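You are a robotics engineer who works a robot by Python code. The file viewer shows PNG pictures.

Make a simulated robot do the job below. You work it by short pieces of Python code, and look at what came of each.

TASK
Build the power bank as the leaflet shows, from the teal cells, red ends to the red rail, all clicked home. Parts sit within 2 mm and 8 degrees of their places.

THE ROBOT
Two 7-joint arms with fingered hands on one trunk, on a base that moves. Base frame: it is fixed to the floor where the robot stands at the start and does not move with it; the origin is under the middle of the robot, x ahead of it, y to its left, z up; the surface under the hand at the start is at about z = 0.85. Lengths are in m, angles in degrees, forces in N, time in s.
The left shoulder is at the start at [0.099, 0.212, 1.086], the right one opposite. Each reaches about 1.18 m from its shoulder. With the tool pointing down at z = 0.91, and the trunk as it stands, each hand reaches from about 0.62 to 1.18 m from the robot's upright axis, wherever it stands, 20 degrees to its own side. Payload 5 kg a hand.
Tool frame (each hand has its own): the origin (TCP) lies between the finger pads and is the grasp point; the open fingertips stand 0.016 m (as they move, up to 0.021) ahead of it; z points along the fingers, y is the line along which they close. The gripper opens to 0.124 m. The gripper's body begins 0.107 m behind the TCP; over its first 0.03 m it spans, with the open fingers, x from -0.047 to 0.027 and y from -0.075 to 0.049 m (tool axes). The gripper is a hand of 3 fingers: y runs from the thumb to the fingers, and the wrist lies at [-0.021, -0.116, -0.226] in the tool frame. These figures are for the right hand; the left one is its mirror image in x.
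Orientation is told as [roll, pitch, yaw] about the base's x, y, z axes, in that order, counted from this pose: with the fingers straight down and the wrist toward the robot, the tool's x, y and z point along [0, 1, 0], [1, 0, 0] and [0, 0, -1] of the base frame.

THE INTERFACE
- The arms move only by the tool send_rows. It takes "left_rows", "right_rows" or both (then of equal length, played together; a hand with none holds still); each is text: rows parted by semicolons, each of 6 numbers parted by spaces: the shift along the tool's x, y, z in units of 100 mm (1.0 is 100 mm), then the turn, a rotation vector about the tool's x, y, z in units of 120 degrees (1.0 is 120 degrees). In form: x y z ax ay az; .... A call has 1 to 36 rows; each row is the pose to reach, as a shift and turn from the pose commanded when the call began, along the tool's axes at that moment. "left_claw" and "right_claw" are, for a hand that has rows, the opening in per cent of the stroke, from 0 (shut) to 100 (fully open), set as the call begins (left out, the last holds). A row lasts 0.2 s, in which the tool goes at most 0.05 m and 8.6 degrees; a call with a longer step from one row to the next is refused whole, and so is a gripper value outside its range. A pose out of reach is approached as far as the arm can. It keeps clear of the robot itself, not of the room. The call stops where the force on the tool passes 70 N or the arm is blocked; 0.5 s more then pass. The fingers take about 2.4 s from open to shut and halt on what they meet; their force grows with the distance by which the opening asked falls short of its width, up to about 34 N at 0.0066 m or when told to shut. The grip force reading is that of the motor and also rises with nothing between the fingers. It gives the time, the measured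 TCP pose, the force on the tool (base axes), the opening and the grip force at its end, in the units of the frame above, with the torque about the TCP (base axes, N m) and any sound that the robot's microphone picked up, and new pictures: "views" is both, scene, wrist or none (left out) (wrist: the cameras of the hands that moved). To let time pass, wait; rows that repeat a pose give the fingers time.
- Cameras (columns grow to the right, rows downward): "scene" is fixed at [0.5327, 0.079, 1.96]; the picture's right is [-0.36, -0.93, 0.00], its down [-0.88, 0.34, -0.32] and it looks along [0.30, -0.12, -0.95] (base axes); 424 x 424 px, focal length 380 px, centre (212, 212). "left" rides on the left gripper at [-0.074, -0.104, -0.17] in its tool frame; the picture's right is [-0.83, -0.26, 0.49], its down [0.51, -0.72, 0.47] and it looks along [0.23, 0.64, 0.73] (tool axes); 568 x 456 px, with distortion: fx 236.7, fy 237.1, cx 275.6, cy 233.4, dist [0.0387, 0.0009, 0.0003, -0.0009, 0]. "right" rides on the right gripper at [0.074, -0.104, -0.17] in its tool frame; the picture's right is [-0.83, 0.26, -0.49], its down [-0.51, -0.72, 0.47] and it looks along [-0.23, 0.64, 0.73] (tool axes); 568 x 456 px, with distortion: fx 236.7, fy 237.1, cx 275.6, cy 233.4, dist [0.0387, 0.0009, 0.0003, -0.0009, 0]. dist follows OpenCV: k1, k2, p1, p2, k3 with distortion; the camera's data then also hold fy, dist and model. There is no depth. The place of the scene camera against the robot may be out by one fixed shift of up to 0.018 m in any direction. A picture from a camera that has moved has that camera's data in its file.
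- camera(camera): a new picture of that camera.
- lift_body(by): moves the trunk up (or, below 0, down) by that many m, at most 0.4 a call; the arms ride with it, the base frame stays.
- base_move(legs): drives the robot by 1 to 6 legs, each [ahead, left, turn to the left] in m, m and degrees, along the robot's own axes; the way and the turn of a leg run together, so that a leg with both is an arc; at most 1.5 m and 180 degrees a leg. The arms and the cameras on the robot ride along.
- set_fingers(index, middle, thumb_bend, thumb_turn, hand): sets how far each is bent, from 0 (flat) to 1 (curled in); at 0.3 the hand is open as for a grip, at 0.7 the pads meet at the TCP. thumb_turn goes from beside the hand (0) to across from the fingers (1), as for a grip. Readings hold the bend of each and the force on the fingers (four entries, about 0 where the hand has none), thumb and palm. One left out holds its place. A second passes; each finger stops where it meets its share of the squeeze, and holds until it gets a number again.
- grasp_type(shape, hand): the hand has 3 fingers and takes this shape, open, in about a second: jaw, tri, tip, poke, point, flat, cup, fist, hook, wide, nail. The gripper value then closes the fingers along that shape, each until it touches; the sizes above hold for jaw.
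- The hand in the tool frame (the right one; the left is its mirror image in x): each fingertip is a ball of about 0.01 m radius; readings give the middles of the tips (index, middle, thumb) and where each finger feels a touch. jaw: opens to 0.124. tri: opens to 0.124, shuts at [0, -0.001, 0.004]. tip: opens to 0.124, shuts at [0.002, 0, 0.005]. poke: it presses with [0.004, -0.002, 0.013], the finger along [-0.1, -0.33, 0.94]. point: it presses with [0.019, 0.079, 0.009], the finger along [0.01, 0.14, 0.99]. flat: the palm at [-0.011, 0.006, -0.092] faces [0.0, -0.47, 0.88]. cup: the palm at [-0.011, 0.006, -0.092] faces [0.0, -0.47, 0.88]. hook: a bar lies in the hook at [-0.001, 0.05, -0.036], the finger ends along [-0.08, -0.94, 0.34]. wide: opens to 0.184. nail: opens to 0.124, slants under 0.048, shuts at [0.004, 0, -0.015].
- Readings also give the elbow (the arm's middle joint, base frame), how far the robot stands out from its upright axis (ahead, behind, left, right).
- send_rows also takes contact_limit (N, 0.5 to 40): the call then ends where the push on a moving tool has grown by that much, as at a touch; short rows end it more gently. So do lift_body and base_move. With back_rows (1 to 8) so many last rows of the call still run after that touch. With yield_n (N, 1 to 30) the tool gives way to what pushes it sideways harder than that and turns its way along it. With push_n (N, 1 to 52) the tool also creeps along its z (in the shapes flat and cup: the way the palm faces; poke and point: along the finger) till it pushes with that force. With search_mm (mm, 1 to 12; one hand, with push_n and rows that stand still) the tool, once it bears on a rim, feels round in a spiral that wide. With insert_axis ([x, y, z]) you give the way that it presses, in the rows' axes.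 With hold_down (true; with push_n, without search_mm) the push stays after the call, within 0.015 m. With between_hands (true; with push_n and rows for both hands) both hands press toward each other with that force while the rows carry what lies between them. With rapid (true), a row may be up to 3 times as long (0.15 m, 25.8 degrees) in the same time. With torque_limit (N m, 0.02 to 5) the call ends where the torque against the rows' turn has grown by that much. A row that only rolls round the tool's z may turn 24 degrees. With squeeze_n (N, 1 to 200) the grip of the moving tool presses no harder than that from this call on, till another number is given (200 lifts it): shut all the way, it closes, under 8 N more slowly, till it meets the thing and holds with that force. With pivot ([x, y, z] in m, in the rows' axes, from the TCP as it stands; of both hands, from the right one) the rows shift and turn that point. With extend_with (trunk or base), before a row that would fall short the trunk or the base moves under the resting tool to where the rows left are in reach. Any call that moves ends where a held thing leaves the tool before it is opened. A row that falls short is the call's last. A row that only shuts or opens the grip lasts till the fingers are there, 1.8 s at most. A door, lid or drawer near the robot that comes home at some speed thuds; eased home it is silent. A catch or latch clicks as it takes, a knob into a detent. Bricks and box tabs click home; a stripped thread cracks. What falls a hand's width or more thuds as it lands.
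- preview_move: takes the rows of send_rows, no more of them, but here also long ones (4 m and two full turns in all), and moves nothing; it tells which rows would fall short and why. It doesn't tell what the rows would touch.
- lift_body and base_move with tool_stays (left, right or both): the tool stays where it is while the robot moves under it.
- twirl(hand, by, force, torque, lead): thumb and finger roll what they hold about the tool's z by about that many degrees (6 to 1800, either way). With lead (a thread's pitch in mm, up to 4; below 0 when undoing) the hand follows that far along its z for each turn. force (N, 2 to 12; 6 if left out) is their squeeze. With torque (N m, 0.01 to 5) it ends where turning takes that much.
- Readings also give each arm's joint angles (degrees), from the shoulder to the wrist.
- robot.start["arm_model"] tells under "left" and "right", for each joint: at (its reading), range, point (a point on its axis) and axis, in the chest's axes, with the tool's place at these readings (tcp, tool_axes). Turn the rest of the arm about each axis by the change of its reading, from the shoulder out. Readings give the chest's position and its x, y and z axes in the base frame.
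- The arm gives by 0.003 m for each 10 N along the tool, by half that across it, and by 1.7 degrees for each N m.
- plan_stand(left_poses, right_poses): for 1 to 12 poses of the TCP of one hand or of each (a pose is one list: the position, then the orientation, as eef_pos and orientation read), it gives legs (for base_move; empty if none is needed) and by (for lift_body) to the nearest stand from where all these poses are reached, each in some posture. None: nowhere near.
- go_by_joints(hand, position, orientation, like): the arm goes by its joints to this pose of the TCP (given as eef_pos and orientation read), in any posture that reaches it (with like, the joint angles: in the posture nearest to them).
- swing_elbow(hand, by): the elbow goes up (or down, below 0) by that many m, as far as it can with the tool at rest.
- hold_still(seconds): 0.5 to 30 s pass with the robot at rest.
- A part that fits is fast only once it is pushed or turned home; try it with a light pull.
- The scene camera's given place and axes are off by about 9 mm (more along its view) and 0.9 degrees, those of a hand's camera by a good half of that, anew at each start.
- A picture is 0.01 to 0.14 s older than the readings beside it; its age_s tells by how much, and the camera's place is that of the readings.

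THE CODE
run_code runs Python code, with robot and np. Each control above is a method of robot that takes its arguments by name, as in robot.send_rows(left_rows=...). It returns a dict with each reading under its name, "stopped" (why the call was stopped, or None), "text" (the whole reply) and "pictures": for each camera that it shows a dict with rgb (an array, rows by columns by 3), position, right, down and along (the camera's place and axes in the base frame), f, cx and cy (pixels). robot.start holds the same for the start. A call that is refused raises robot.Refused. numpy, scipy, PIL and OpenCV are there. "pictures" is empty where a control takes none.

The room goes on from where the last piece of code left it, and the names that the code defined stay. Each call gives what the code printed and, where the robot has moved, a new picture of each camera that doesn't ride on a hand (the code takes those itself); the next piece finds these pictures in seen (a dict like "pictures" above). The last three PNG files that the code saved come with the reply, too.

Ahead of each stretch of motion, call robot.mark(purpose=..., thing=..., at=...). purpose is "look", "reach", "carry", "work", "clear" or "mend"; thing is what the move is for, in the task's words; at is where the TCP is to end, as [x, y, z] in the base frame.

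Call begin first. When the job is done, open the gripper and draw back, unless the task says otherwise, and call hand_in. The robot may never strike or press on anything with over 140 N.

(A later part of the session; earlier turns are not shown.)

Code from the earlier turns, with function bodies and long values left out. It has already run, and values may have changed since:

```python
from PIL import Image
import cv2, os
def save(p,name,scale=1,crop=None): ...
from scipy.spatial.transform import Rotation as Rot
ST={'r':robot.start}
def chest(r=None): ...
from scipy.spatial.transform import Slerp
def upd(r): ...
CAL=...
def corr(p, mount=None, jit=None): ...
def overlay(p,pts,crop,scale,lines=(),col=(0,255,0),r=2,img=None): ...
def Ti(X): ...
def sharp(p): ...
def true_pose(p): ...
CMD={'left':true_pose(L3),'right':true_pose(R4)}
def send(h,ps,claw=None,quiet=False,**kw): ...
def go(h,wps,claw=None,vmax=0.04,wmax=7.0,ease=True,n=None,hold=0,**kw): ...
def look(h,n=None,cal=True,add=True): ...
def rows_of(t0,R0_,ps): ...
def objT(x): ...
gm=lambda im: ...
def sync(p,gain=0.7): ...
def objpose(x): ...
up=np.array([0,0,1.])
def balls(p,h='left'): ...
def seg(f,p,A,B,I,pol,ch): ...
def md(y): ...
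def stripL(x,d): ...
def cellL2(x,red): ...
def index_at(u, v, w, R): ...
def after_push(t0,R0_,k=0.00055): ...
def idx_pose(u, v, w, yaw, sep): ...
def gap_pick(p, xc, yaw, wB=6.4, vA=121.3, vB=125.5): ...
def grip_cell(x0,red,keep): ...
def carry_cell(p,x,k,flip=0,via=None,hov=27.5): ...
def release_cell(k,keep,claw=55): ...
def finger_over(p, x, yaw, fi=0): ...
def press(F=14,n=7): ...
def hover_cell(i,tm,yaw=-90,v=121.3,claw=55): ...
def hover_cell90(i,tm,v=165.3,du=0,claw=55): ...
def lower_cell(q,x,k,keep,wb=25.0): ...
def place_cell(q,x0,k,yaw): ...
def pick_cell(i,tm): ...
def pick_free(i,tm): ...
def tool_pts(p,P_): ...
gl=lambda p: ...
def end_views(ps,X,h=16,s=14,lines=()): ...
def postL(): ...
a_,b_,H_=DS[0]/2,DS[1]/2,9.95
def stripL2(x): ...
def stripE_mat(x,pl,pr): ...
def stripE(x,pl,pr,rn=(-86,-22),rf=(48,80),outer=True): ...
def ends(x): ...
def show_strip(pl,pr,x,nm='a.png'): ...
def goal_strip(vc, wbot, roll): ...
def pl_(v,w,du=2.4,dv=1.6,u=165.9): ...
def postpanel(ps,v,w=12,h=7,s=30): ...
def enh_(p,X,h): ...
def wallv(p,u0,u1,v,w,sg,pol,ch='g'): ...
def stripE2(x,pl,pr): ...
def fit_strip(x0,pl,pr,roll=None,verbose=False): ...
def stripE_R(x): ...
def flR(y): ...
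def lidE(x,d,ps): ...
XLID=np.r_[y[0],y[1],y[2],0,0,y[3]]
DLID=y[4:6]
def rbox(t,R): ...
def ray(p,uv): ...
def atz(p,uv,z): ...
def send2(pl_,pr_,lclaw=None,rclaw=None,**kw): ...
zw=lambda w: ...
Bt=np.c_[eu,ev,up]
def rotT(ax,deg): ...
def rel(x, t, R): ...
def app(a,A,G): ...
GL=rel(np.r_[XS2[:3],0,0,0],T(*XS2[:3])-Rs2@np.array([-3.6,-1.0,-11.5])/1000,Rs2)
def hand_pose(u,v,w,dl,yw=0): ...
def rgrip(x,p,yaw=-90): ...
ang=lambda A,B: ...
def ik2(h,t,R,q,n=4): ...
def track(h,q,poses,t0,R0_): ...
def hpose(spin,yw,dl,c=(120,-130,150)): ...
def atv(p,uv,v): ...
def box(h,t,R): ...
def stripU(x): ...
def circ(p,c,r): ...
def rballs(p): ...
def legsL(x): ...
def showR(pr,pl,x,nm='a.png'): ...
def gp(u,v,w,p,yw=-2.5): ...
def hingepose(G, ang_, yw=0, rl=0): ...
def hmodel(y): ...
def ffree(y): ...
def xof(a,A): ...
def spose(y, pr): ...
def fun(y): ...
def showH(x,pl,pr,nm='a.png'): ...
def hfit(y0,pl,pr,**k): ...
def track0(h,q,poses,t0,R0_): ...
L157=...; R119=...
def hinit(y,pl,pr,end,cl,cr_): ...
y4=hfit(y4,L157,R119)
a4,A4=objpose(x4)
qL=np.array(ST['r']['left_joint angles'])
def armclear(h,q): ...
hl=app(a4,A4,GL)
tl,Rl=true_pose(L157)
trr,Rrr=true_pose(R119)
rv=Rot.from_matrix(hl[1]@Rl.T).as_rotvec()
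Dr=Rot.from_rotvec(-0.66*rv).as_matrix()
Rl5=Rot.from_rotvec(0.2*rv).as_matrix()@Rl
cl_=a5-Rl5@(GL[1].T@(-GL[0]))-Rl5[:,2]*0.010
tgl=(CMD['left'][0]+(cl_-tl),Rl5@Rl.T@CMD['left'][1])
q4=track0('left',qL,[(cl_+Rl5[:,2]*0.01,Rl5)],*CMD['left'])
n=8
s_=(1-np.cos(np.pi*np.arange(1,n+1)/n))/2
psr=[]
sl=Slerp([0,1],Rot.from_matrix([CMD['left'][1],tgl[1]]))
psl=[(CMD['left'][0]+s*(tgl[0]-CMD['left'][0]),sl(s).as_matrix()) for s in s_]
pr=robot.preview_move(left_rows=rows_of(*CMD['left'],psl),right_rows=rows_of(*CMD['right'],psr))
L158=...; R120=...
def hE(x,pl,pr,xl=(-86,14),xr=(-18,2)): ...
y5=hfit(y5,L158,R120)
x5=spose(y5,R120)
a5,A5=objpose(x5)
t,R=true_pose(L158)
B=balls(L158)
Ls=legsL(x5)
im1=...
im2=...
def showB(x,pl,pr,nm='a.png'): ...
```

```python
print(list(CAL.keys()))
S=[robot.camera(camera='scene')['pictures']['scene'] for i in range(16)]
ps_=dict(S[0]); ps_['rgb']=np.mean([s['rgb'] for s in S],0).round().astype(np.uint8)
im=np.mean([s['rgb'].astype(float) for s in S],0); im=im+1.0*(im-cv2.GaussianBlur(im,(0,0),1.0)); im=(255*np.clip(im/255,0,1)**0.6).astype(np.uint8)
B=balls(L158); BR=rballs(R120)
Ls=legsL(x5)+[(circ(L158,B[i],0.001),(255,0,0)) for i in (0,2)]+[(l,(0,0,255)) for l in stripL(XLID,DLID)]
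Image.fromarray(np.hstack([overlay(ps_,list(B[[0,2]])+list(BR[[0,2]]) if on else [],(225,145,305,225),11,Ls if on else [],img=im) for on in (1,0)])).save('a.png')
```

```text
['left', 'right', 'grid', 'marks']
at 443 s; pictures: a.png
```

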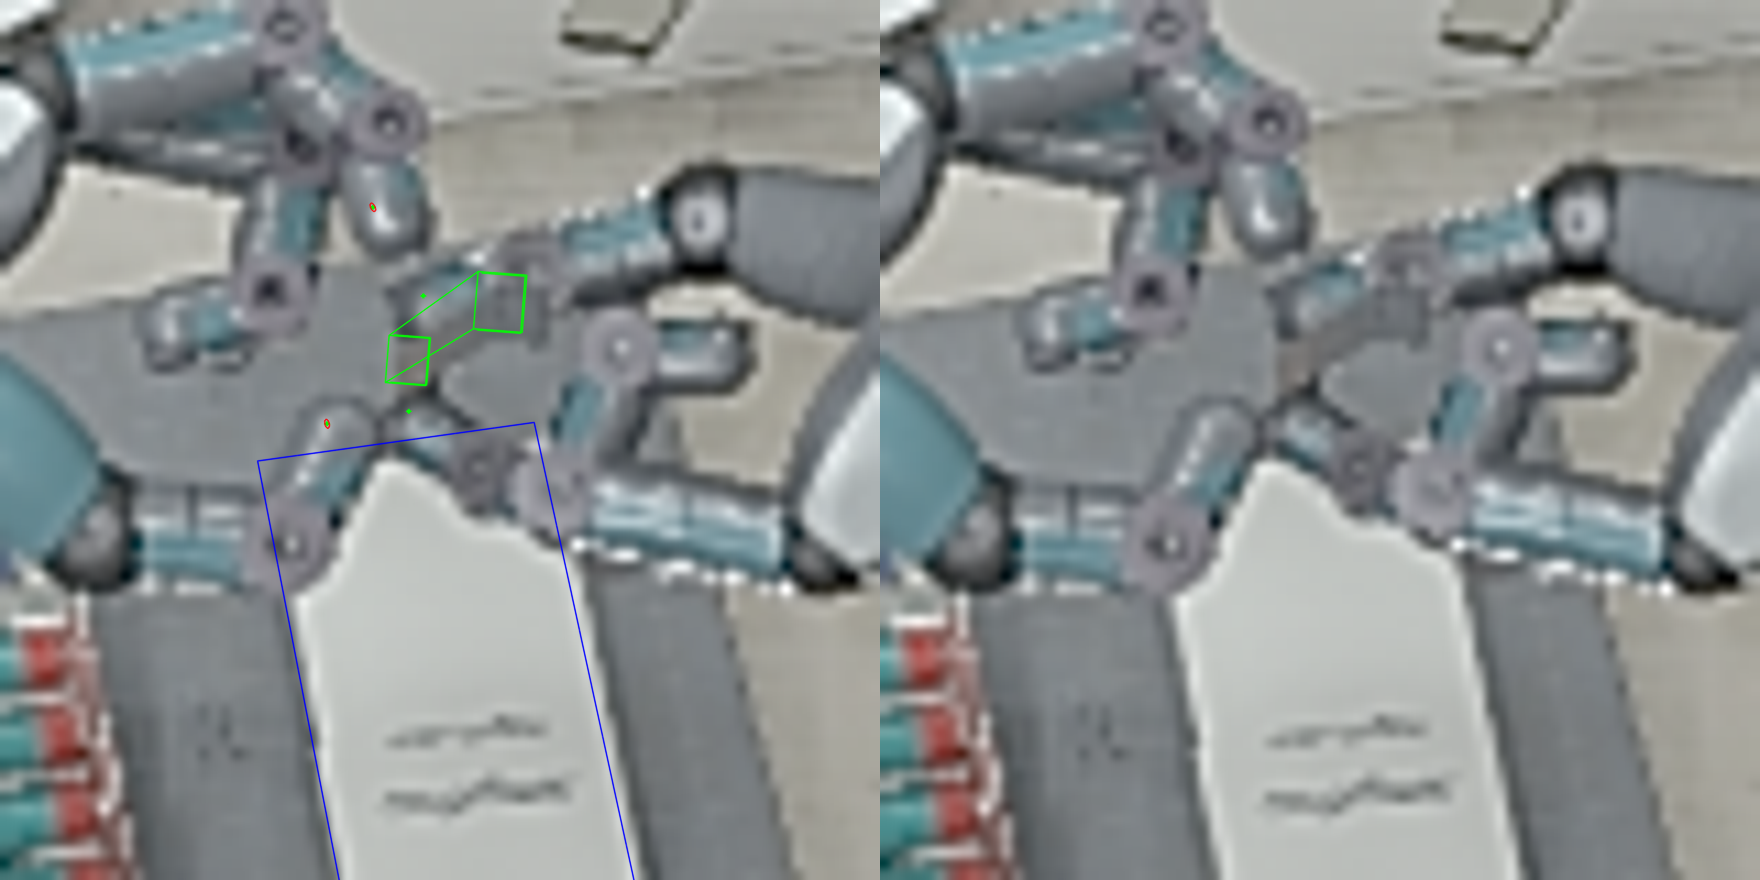

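```python
t0,R0_=CMD['left']; sync(L158,0.0)
tg=t0+R0_@np.array([-0.8,-0.8,16.0])/1000
robot.mark(purpose='mend',thing='right strip',at=[float(a) for a in tg])
r=go('left',[(tg,R0_,0.005)],n=4,hold=1)
def scn(n=16):
    S=[robot.camera(camera='scene')['pictures']['scene'] for i in range(n)]
    im=np.mean([s['rgb'].astype(float) for s in S],0); im=im+1.0*(im-cv2.GaussianBlur(im,(0,0),1.0)); im=(255*np.clip(im/255,0,1)**0.6).astype(np.uint8)
    p=dict(S[0]); p['rgb']=im; p['cx']+=13/11; p['cy']+=9/11; return p
L159=look('left'); R121=look('right'); S1=scn()
y6=hfit(y5,L159,R121); x6=spose(y6,R121); a6,A6=objpose(x6); t,R=true_pose(L159)
print('in left tool',np.round(R.T@(a6-t)*1000,1),'turn',np.round(np.degrees(Rot.from_matrix(R.T@app(a6,A6,GL)[1]).as_rotvec()),1),'| unmoved strip',np.round(R.T@(a5-t)*1000,1))
def showS(p,x,pl,pr,nm='b.png'):
    B=balls(pl); BR=rballs(pr)
    Image.fromarray(np.hstack([overlay(p,list(B[[0,2]])+list(BR[[0,2]]) if on else [],(245,155,290,200),18,legsL(x) if on else []) for on in (1,0)])).save(nm)
showB(x6,L159,R121); showS(S1,x6,L159,R121)
```

```text
t 444.5 stop: None | left T [ 130.9 -118.1  223.5] z 1.0911 [-88.9, -15.4, -31.9] F [0.5, 0.5, 0.0] open 0.0303 g 0.0 [0.0, 0.0, 0.1, 0.0, 0.0, 0.0]
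   > right_touch: [[0.0018, 0.0059, 0.0039], -, [0.0013, -0.0067, 0.0043]]
pic 325 left 5 0 med 0.06 jit [ 0.87 -0.16  0.08] [-0.02 -0.1   0.04] sd [0.44 0.69 0.52] | T [ 132.   -118.26  223.22] [-88.8  -15.5  -31.93] | true-cmd [-0.16 -0.88 -0.39] [ 0.13 -0.02  0.08]
pic 326 right 114 0 med 0.11 jit [ 1.44 -2.33 -1.02] [0.19 0.06 0.1 ] sd [0.09 0.09 0.07] | T [ 163.35 -123.69  146.92] [-69.22  14.96 153.46] | true-cmd [ 0.23 -2.19 -0.07] [0.55 0.15 0.15]
x [ 0.78  1.12 -1.47  0.75 -5.   -3.42] 
sd [0.17 0.37 0.62 2.04 1.07 0.53]
325:52/-0.10 325:43/0.05 325:6/-0.01 - - 326:9/0.32 -
in left tool [ -2.8  -1.1 -15.3] turn [ 2.6 -0.7  1.2] | unmoved strip [ -3.4   0.5 -12.6]
at 445 s; pictures: scene, a.png, b.png
```

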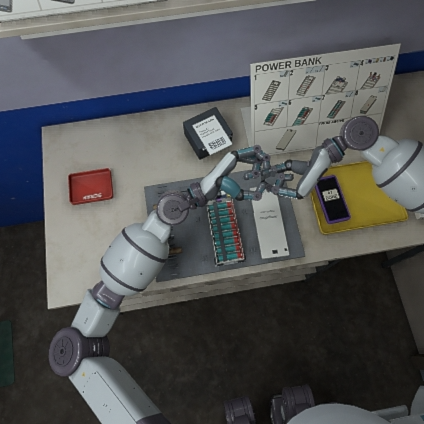

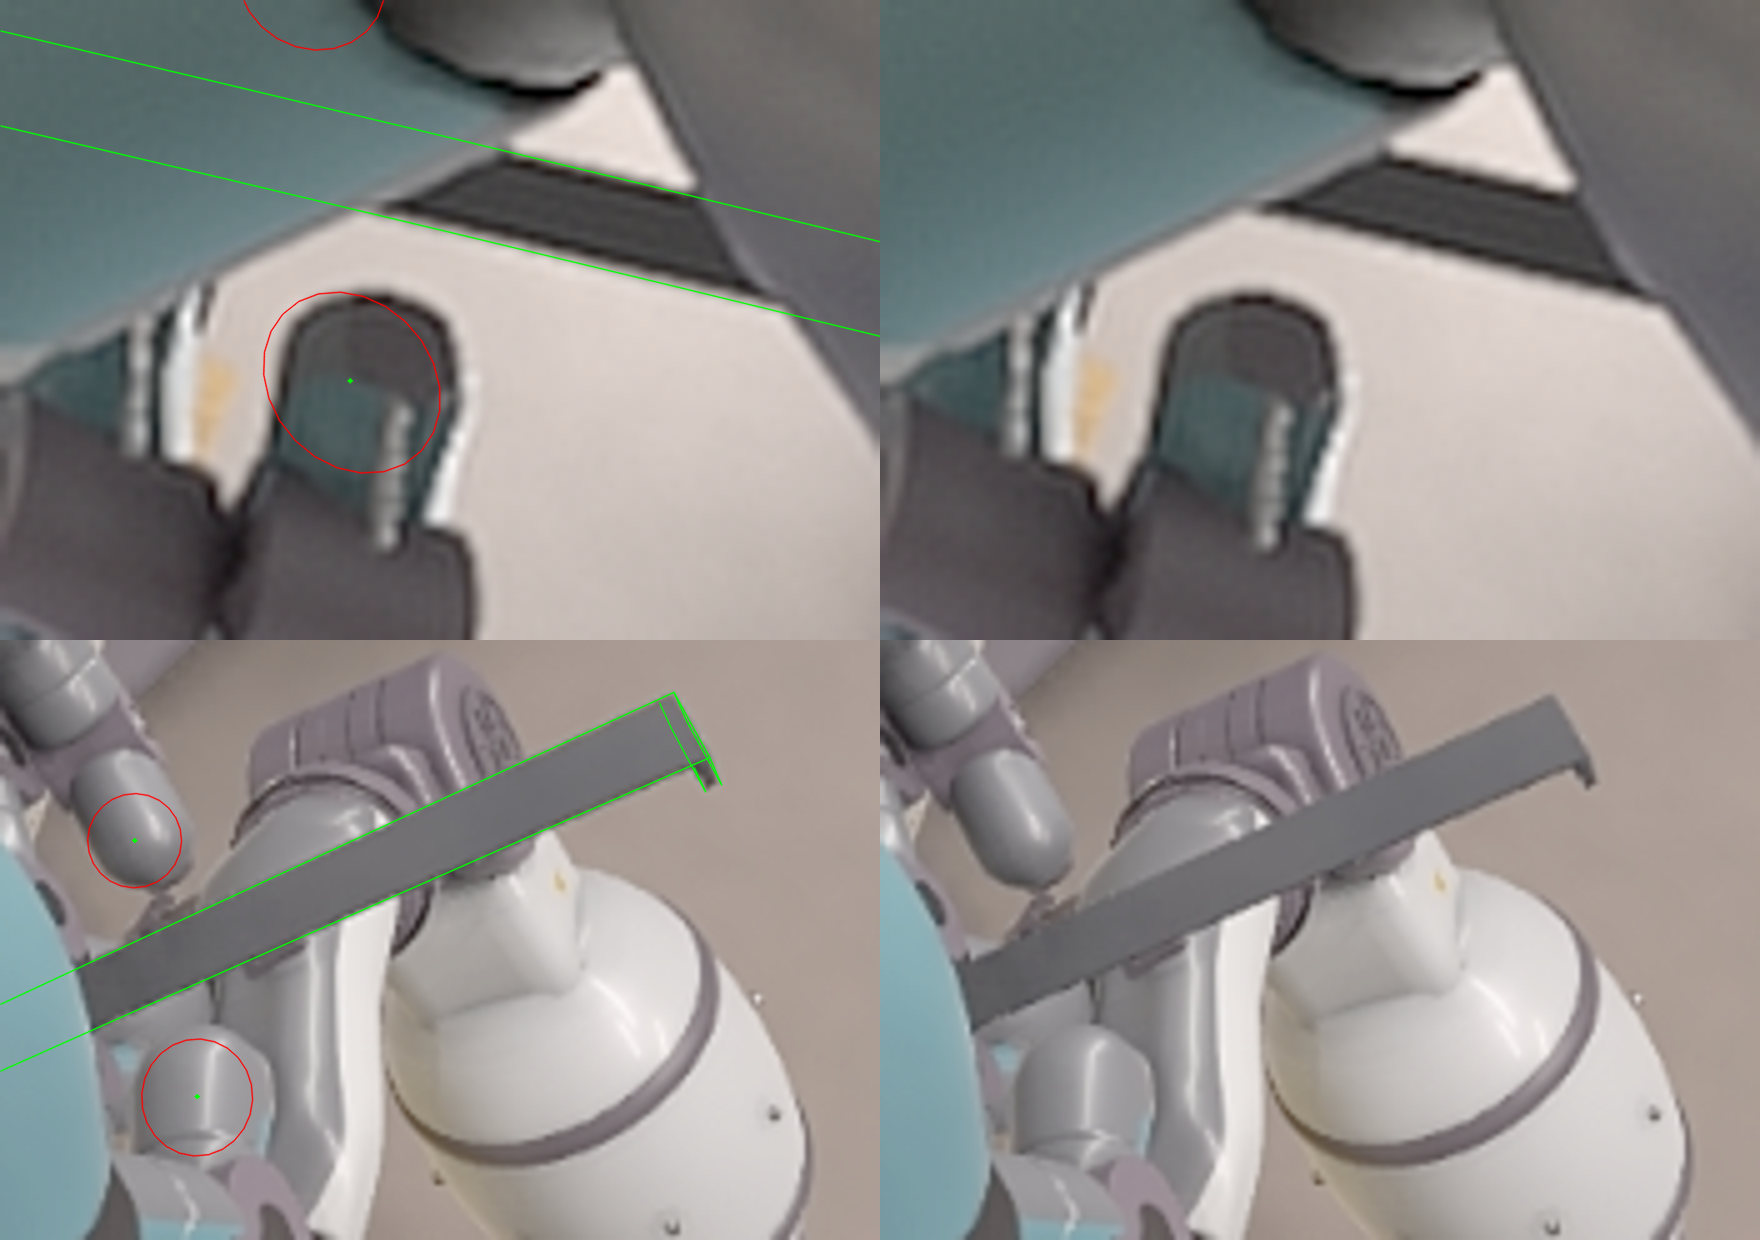

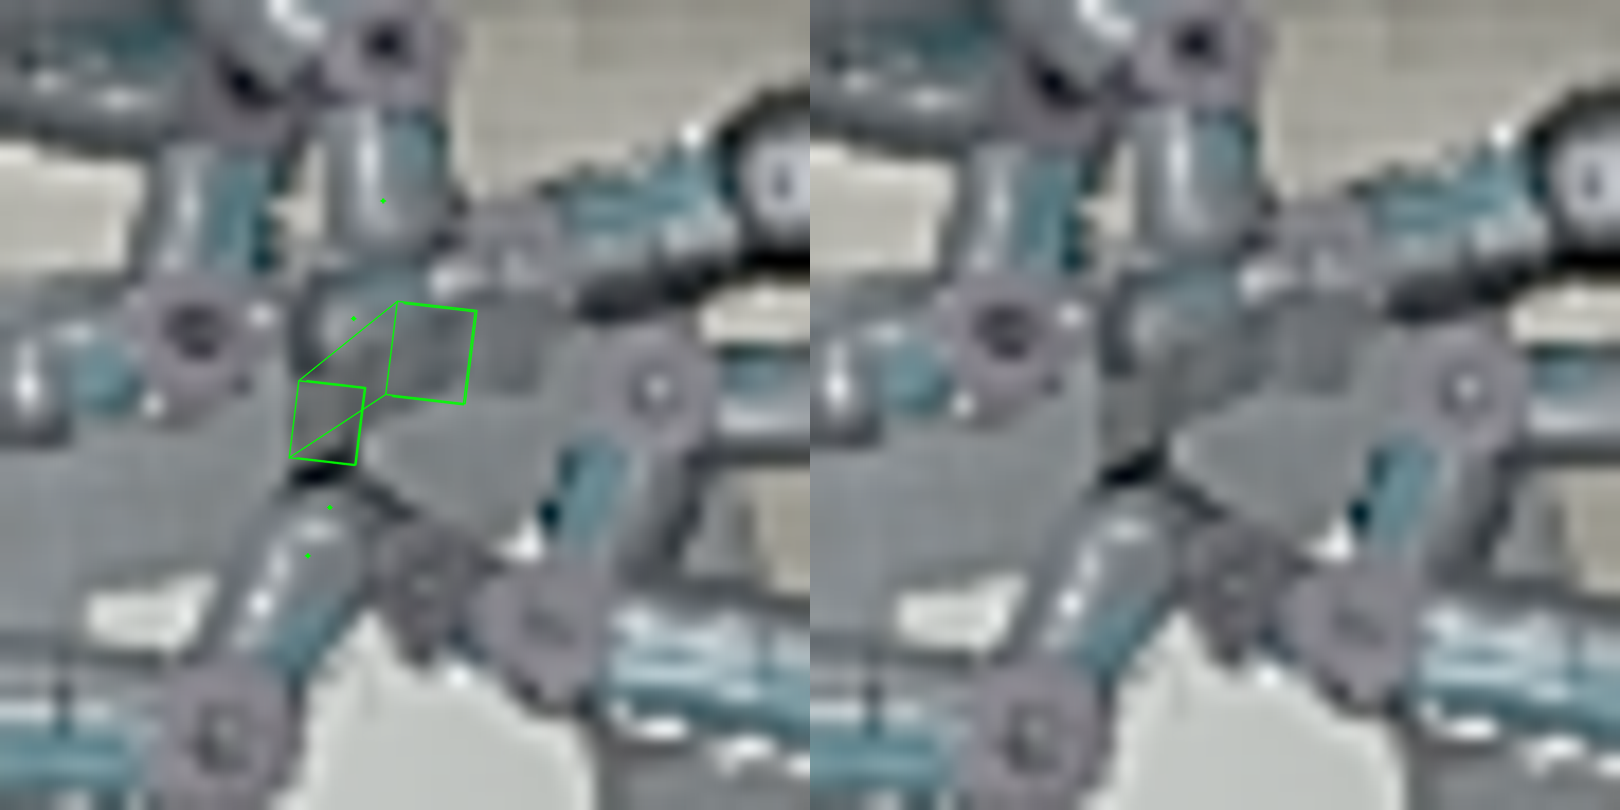

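```python
r=send('left',[CMD['left']]*6,claw=0,squeeze_n=5)
print(r['left_fingertips'],r['right_fingertips'],r['right_opening'],r['right_finger forces'])
L160=look('left'); R122=look('right'); S2=scn()
showB(x5,L160,R122); showS(S2,x5,L160,R122)
```

```text
t 447.1 stop: None | left T [ 131.1 -117.9  223.5] z 1.0911 [-88.8, -15.4, -31.9] F [-0.6, 0.7, -0.6] open 0.0038 g 5.1 [4.2, 0.1, 0.0, 0.0, 5.4, 0.1]
   > left_mean force: [0.17, 0.16, 0.29]
   > left_touch: [[-0.0057, 0.003, -0.0075], -, [-0.0062, -0.0092, -0.0064]]
   > right_mean force: [-0.04, -0.1, -0.04]
   > right_touch: [[0.0019, 0.0061, 0.0036], -, [0.0014, -0.006, 0.0045]]
[[-0.0063, 0.0087, -0.0159], [0.0125, -0.0025, -0.069], [-0.0031, -0.016, -0.0175]] [[0.0029, 0.0137, 0.0047], [-0.0129, -0.0034, -0.0688], [0.0, -0.0139, 0.0034]] 0.01 [4.3, 0.0, 0.1, 0.1, 4.0, 0.1]
pic 327 left 5 0 med 0.06 jit [ 0.92 -0.17  0.14] [-0.03 -0.11  0.04] sd [0.44 0.69 0.56] | T [ 132.23 -118.11  223.28] [-88.73 -15.52 -31.91] | true-cmd [ 0.07 -0.73 -0.33] [ 0.18 -0.07  0.12]
pic 328 right 122 0 med 0.12 jit [ 1.49 -2.33 -1.02] [0.22 0.11 0.11] sd [0.09 0.09 0.08] | T [ 163.35 -123.79  146.88] [-69.24  14.96 153.45] | true-cmd [ 0.23 -2.3  -0.11] [0.56 0.14 0.14]
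at 447 s; pictures: scene, a.png, b.png
```

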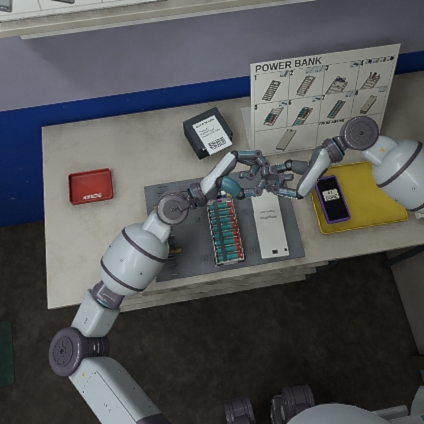

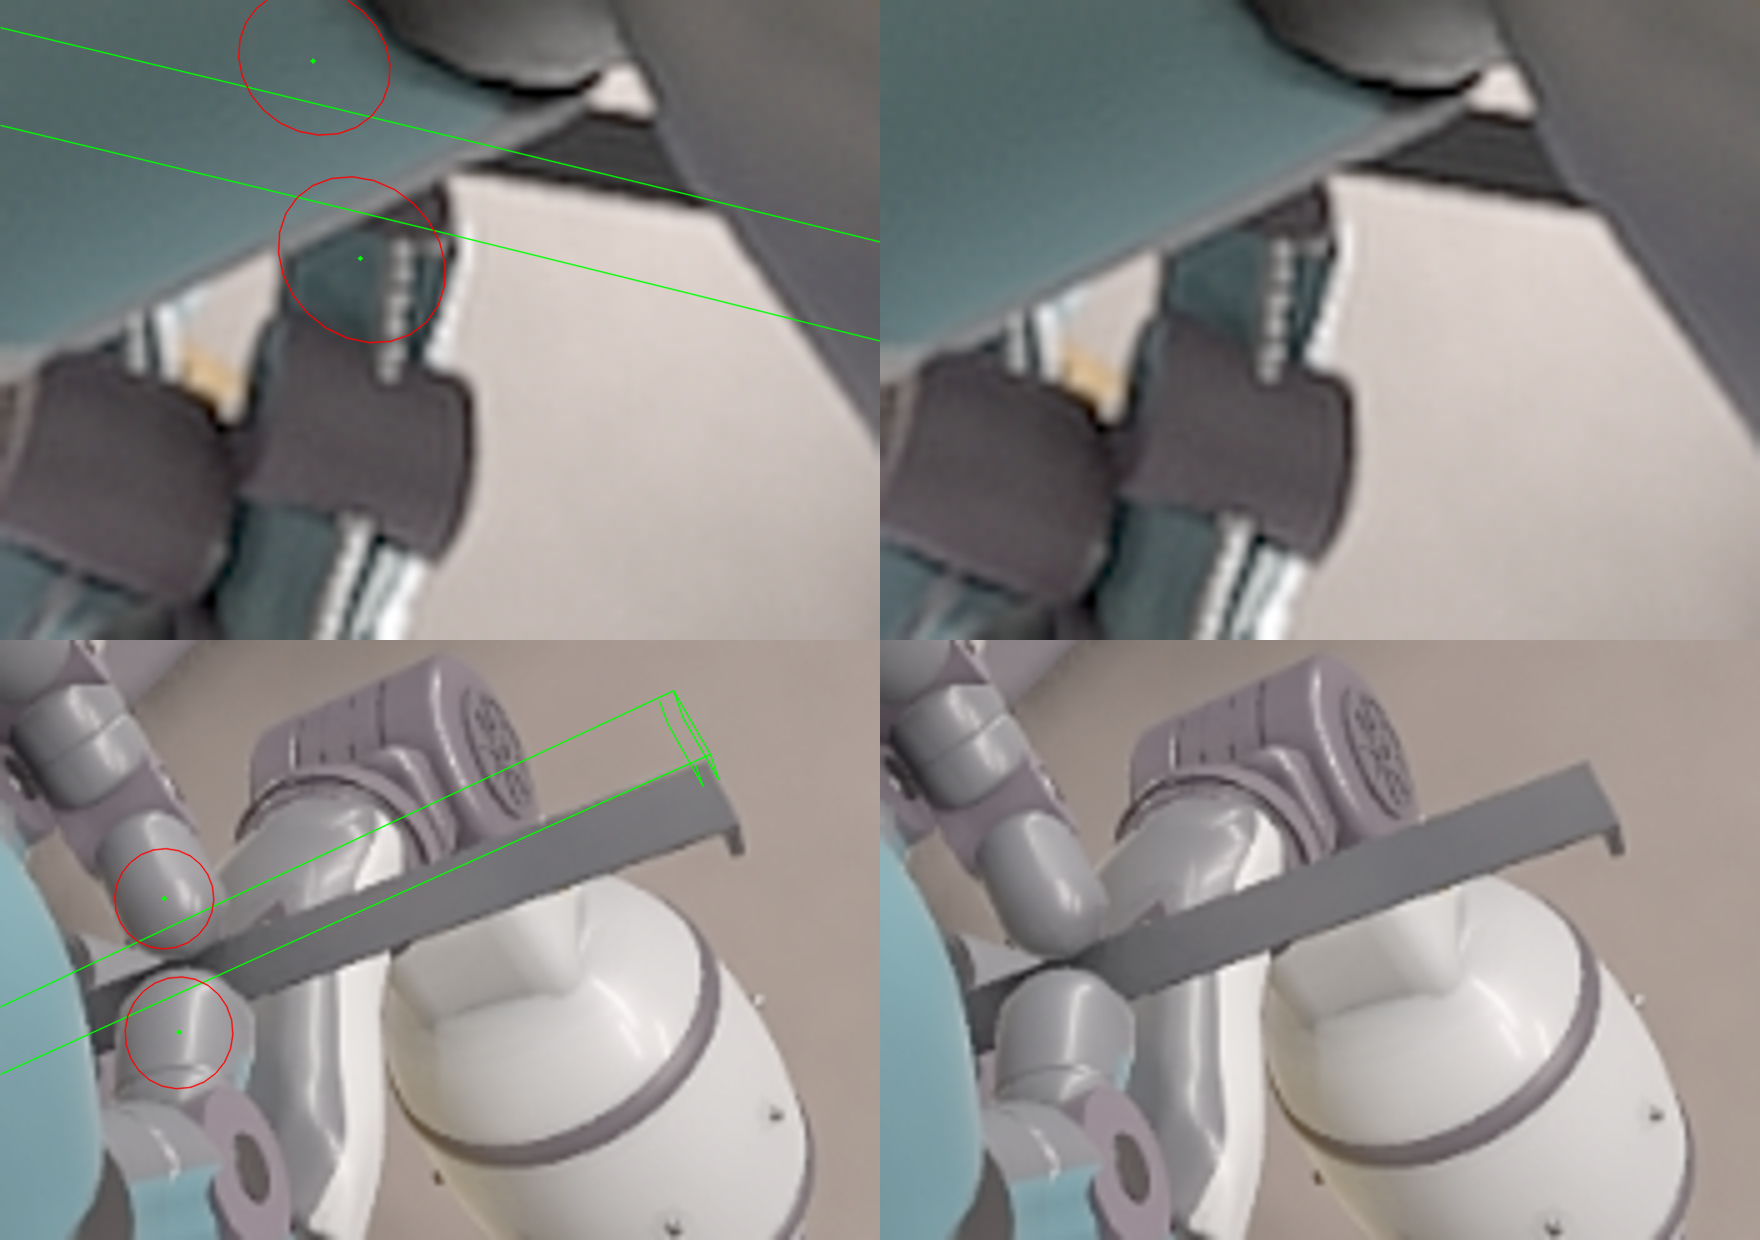

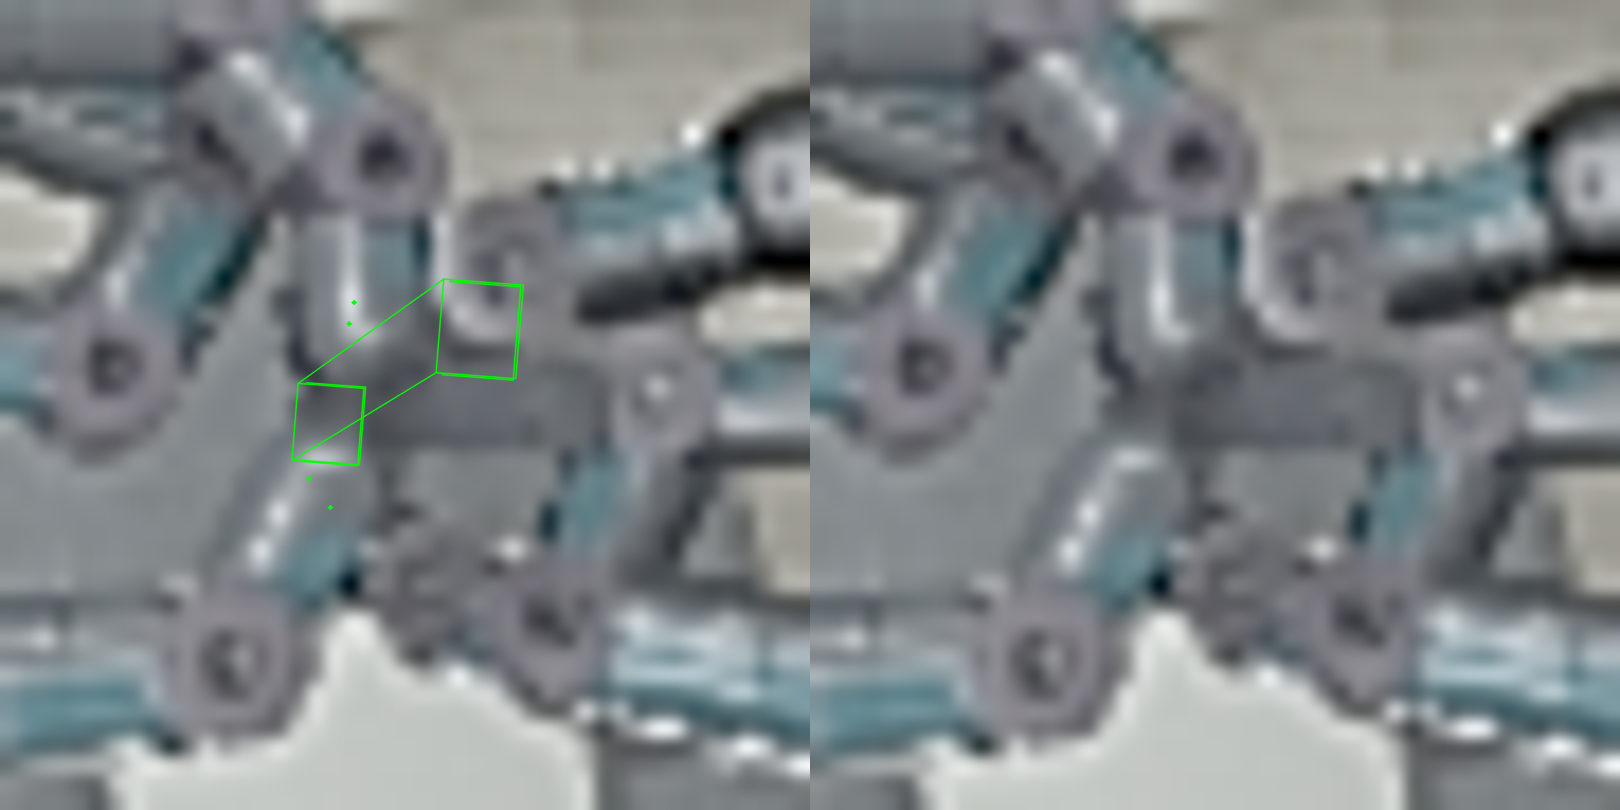

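```python
r=upd(robot.hold_still(seconds=1.5)); print(r['time_s'],r['left_fingertips'],r['left_opening'],r['left_finger forces'],r.get('left_touch'),r['right_opening'],r['right_finger forces'])
```

```text
448.6 [[-0.0063, 0.0087, -0.0159], [0.0125, -0.0025, -0.069], [-0.0031, -0.016, -0.0175]] 0.0038 [4.2, 0.0, 0.1, 0.0, 5.5, 0.0] [[-0.0047, 0.0037, -0.0082], None, [-0.0062, -0.0087, -0.007]] 0.01 [4.1, 0.0, 0.0, 0.0, 4.0, 0.1]
at 449 s; pictures: scene
```

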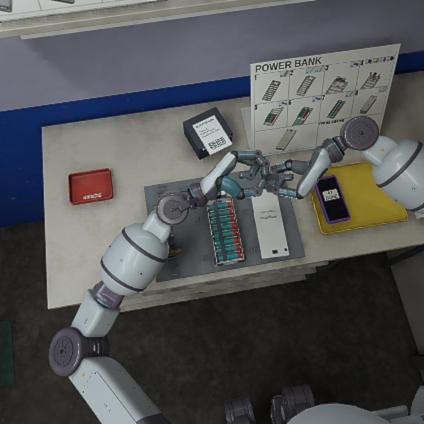

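```python
t0,R0_=CMD['left']; pv_=t0+R0_@np.array([-5.5,3.2,-7.8])/1000
ps=[(t0,R0_)]*2
for th in (-2.5,-5.5,-8,-8):
    D_=Rot.from_rotvec(np.radians(th)*R0_[:,0]).as_matrix(); ps.append((pv_+D_@(t0-pv_),D_@R0_))
qL=np.array(ST['r']['left_joint angles']); CH=chest(); q4=track0('left',qL,[ps[-1]],*CMD['left']); print(armclear('left',qL),armclear('left',q4))
if armclear('left',q4)>5:
    r=send('left',ps,squeeze_n=1.5)
    print(r['left_fingertips'],r['right_fingertips'],r['right_opening'],r['right_finger forces'])
    L161=look('left'); R123=look('right'); S3=scn()
    showB(x5,L161,R123); showS(S3,x5,L161,R123)
```

```text
27 26
t 450.2 stop: None | left T [ 131.8 -117.9  223.7] z 1.0913 [-91.0, -15.7, -23.9] F [-0.1, 0.0, 0.2] open 0.003 g 1.7 [3.1, 0.0, 0.0, 0.1, 3.2, 0.0]
   > left_touch: [[-0.003, 0.0026, -0.0068], -, [-0.0053, -0.0085, -0.0066]]
   > right_touch: [[0.0017, 0.0063, 0.004], -, [0.002, -0.0057, 0.0043]]
[[-0.006, 0.0094, -0.0143], [0.0119, -0.0039, -0.0607], [-0.0017, -0.0151, -0.0172]] [[0.0029, 0.0137, 0.0047], [-0.0129, -0.0034, -0.0688], [0.0, -0.0139, 0.0034]] 0.01 [4.1, 0.0, 0.1, 0.1, 3.9, 0.1]
pic 329 left 7 0 med 0.05 jit [ 1.21  0.53 -0.02] [ 0.03 -0.14  0.08] sd [0.42 0.43 0.53] | T [ 132.59 -117.5   223.53] [-90.95 -15.84 -23.79] | true-cmd [-0.44  0.63 -0.37] [ 0.07 -0.35 -0.06]
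pic 330 right 113 0 med 0.12 jit [ 1.6  -2.36 -0.99] [0.22 0.11 0.13] sd [0.09 0.09 0.07] | T [ 163.63 -123.78  146.75] [-69.23  14.91 153.48] | true-cmd [ 0.51 -2.28 -0.24] [0.58 0.19 0.18]
at 450 s; pictures: scene, a.png, b.png
```

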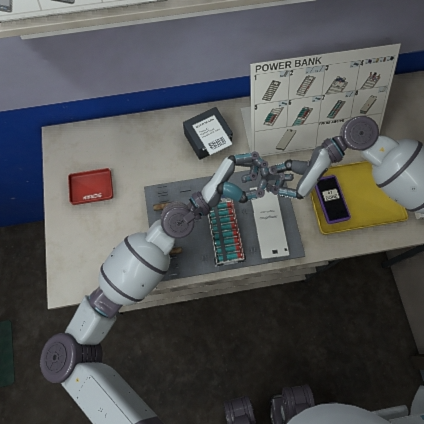

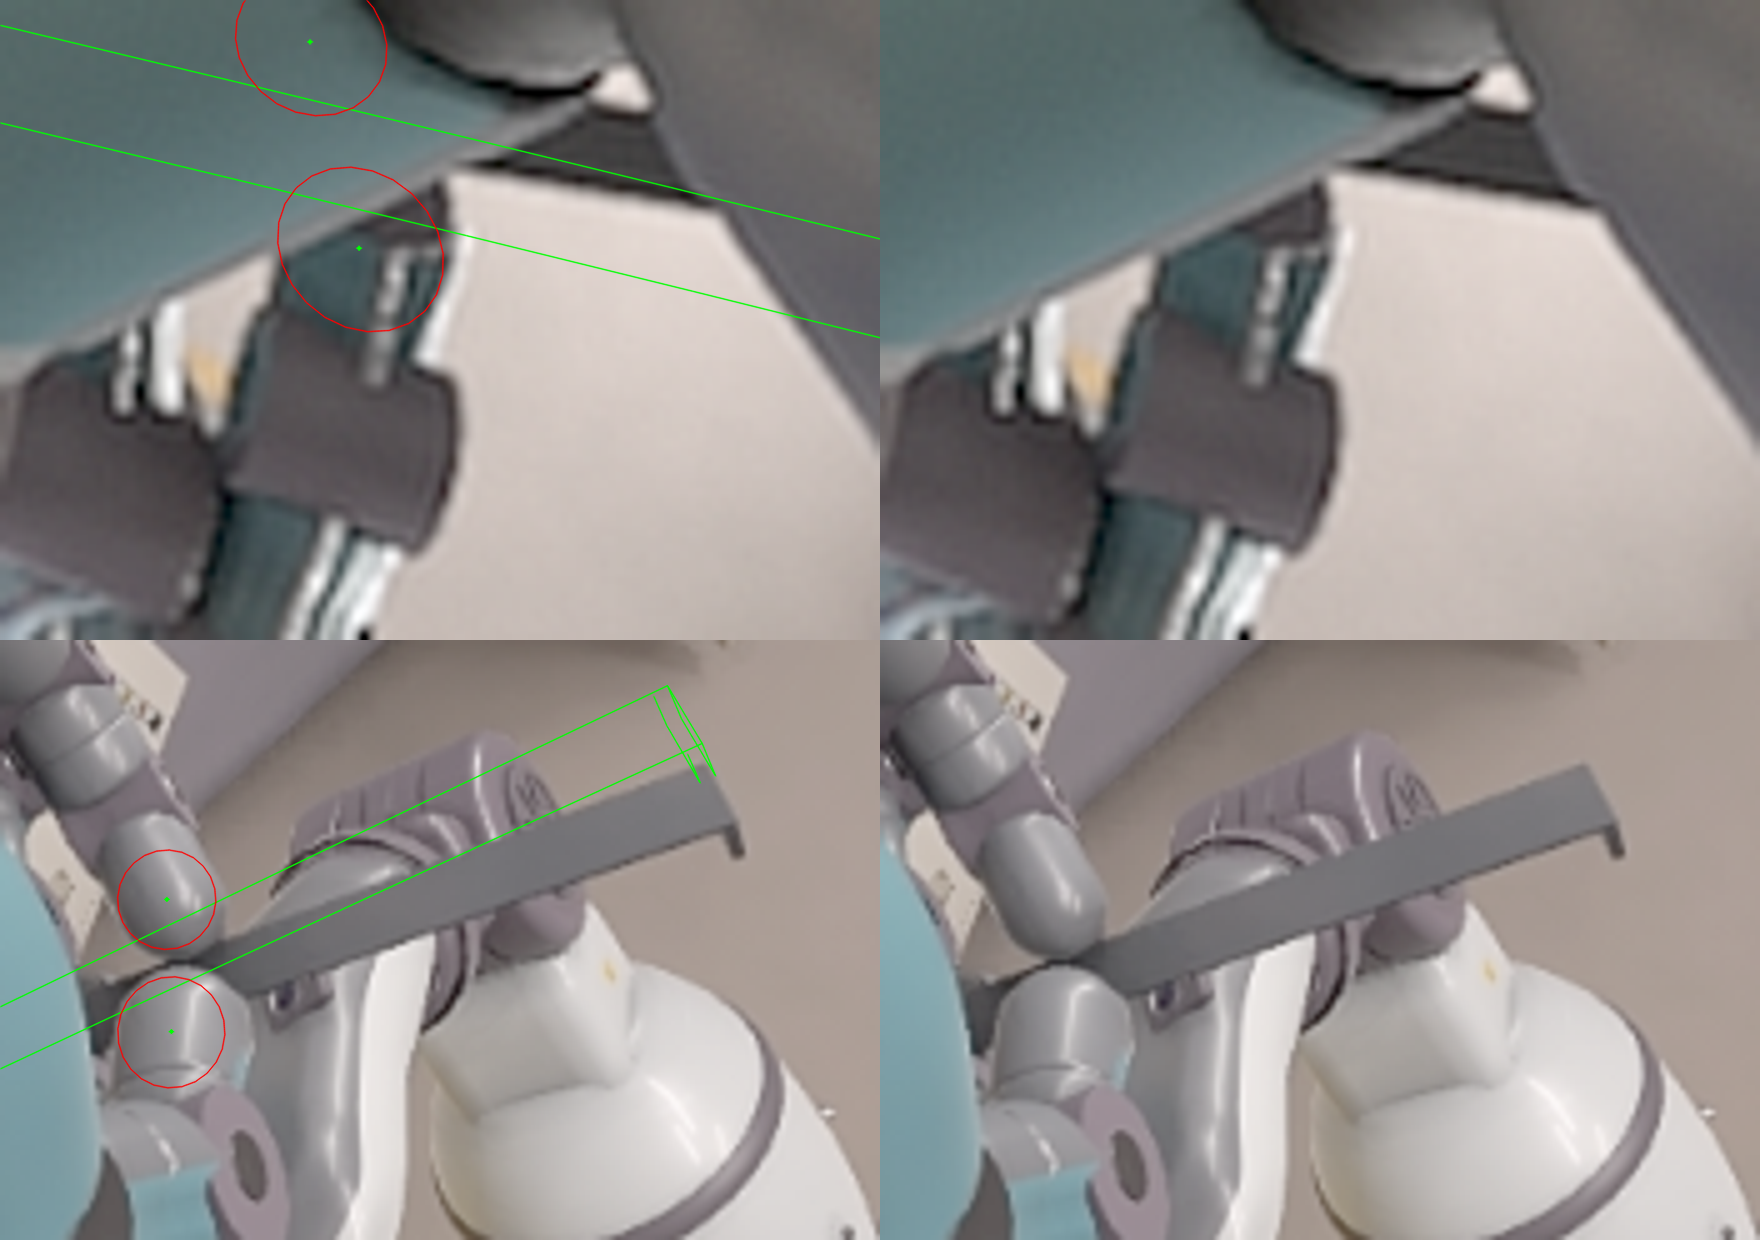

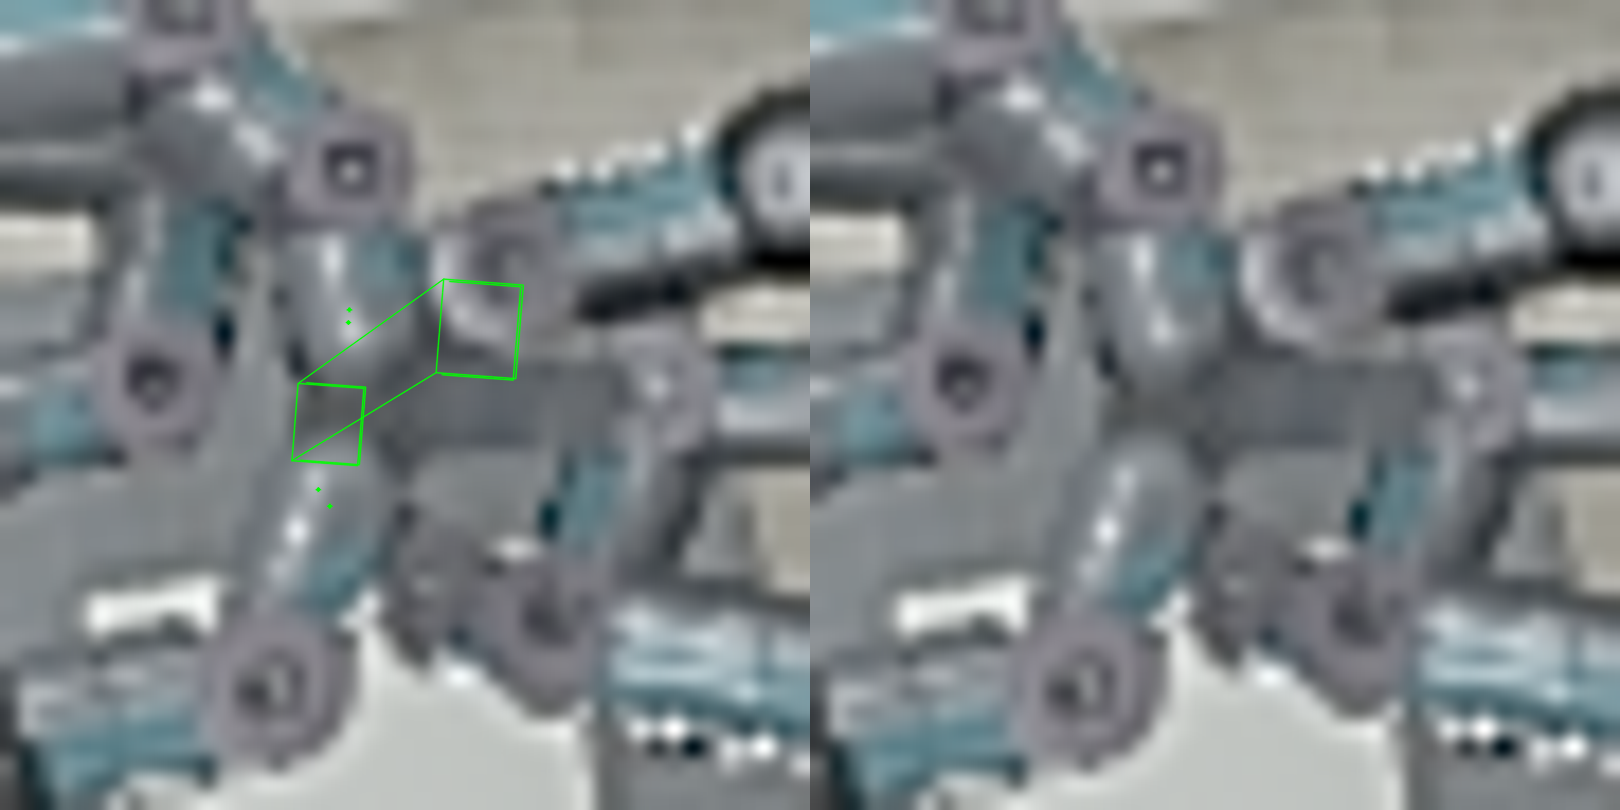

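```python
cand=[(n,globals()[n]) for n in ('L137','L138','L139','L144','L160','L161') if n in globals()]
for n,p in cand: print(n,p['id'],np.round(np.array(p['tips'])[[0,2]]*1000,1).tolist(),np.round(Ti(p['t']),1))
ims=[]
for n,p in cand:
    im=overlay(corr(p),[],(245,245,305,315),9,[],img=gm(sharp(p)))
    for y in range(0,im.shape[0],90): im[y,::4]=(0,255,0)
    for x in range(0,im.shape[1],90): im[::4,x]=(0,255,0)
    cv2.putText(im,n,(5,25),0,0.8,(255,255,0),2); ims.append(im)
Image.fromarray(np.vstack([np.hstack(ims[:3]),np.hstack(ims[3:6])])).save('a.png')
```

```text
L137 281 [[-6.4, 10.1, -14.9], [-4.2, -12.6, -16.7]] [81.  13.1 15.6]
L138 283 [[-6.4, 10.1, -14.9], [-4.2, -12.6, -16.7]] [80.8 12.6 14.5]
L139 285 [[-6.4, 10.1, -14.9], [-4.2, -12.6, -16.7]] [80.8 12.6 14.3]
L144 294 [[-6.2, 8.4, -14.0], [-3.2, -15.4, -17.7]] [ 151.3 -206.9   -6.3]
L160 327 [[-6.3, 8.7, -15.9], [-3.1, -16.0, -17.5]] [ 131.3 -118.1  223.1]
L161 329 [[-6.0, 9.4, -14.3], [-1.7, -15.1, -17.2]] [ 131.5 -118.2  223.5]
at 450 s; pictures: a.png
```

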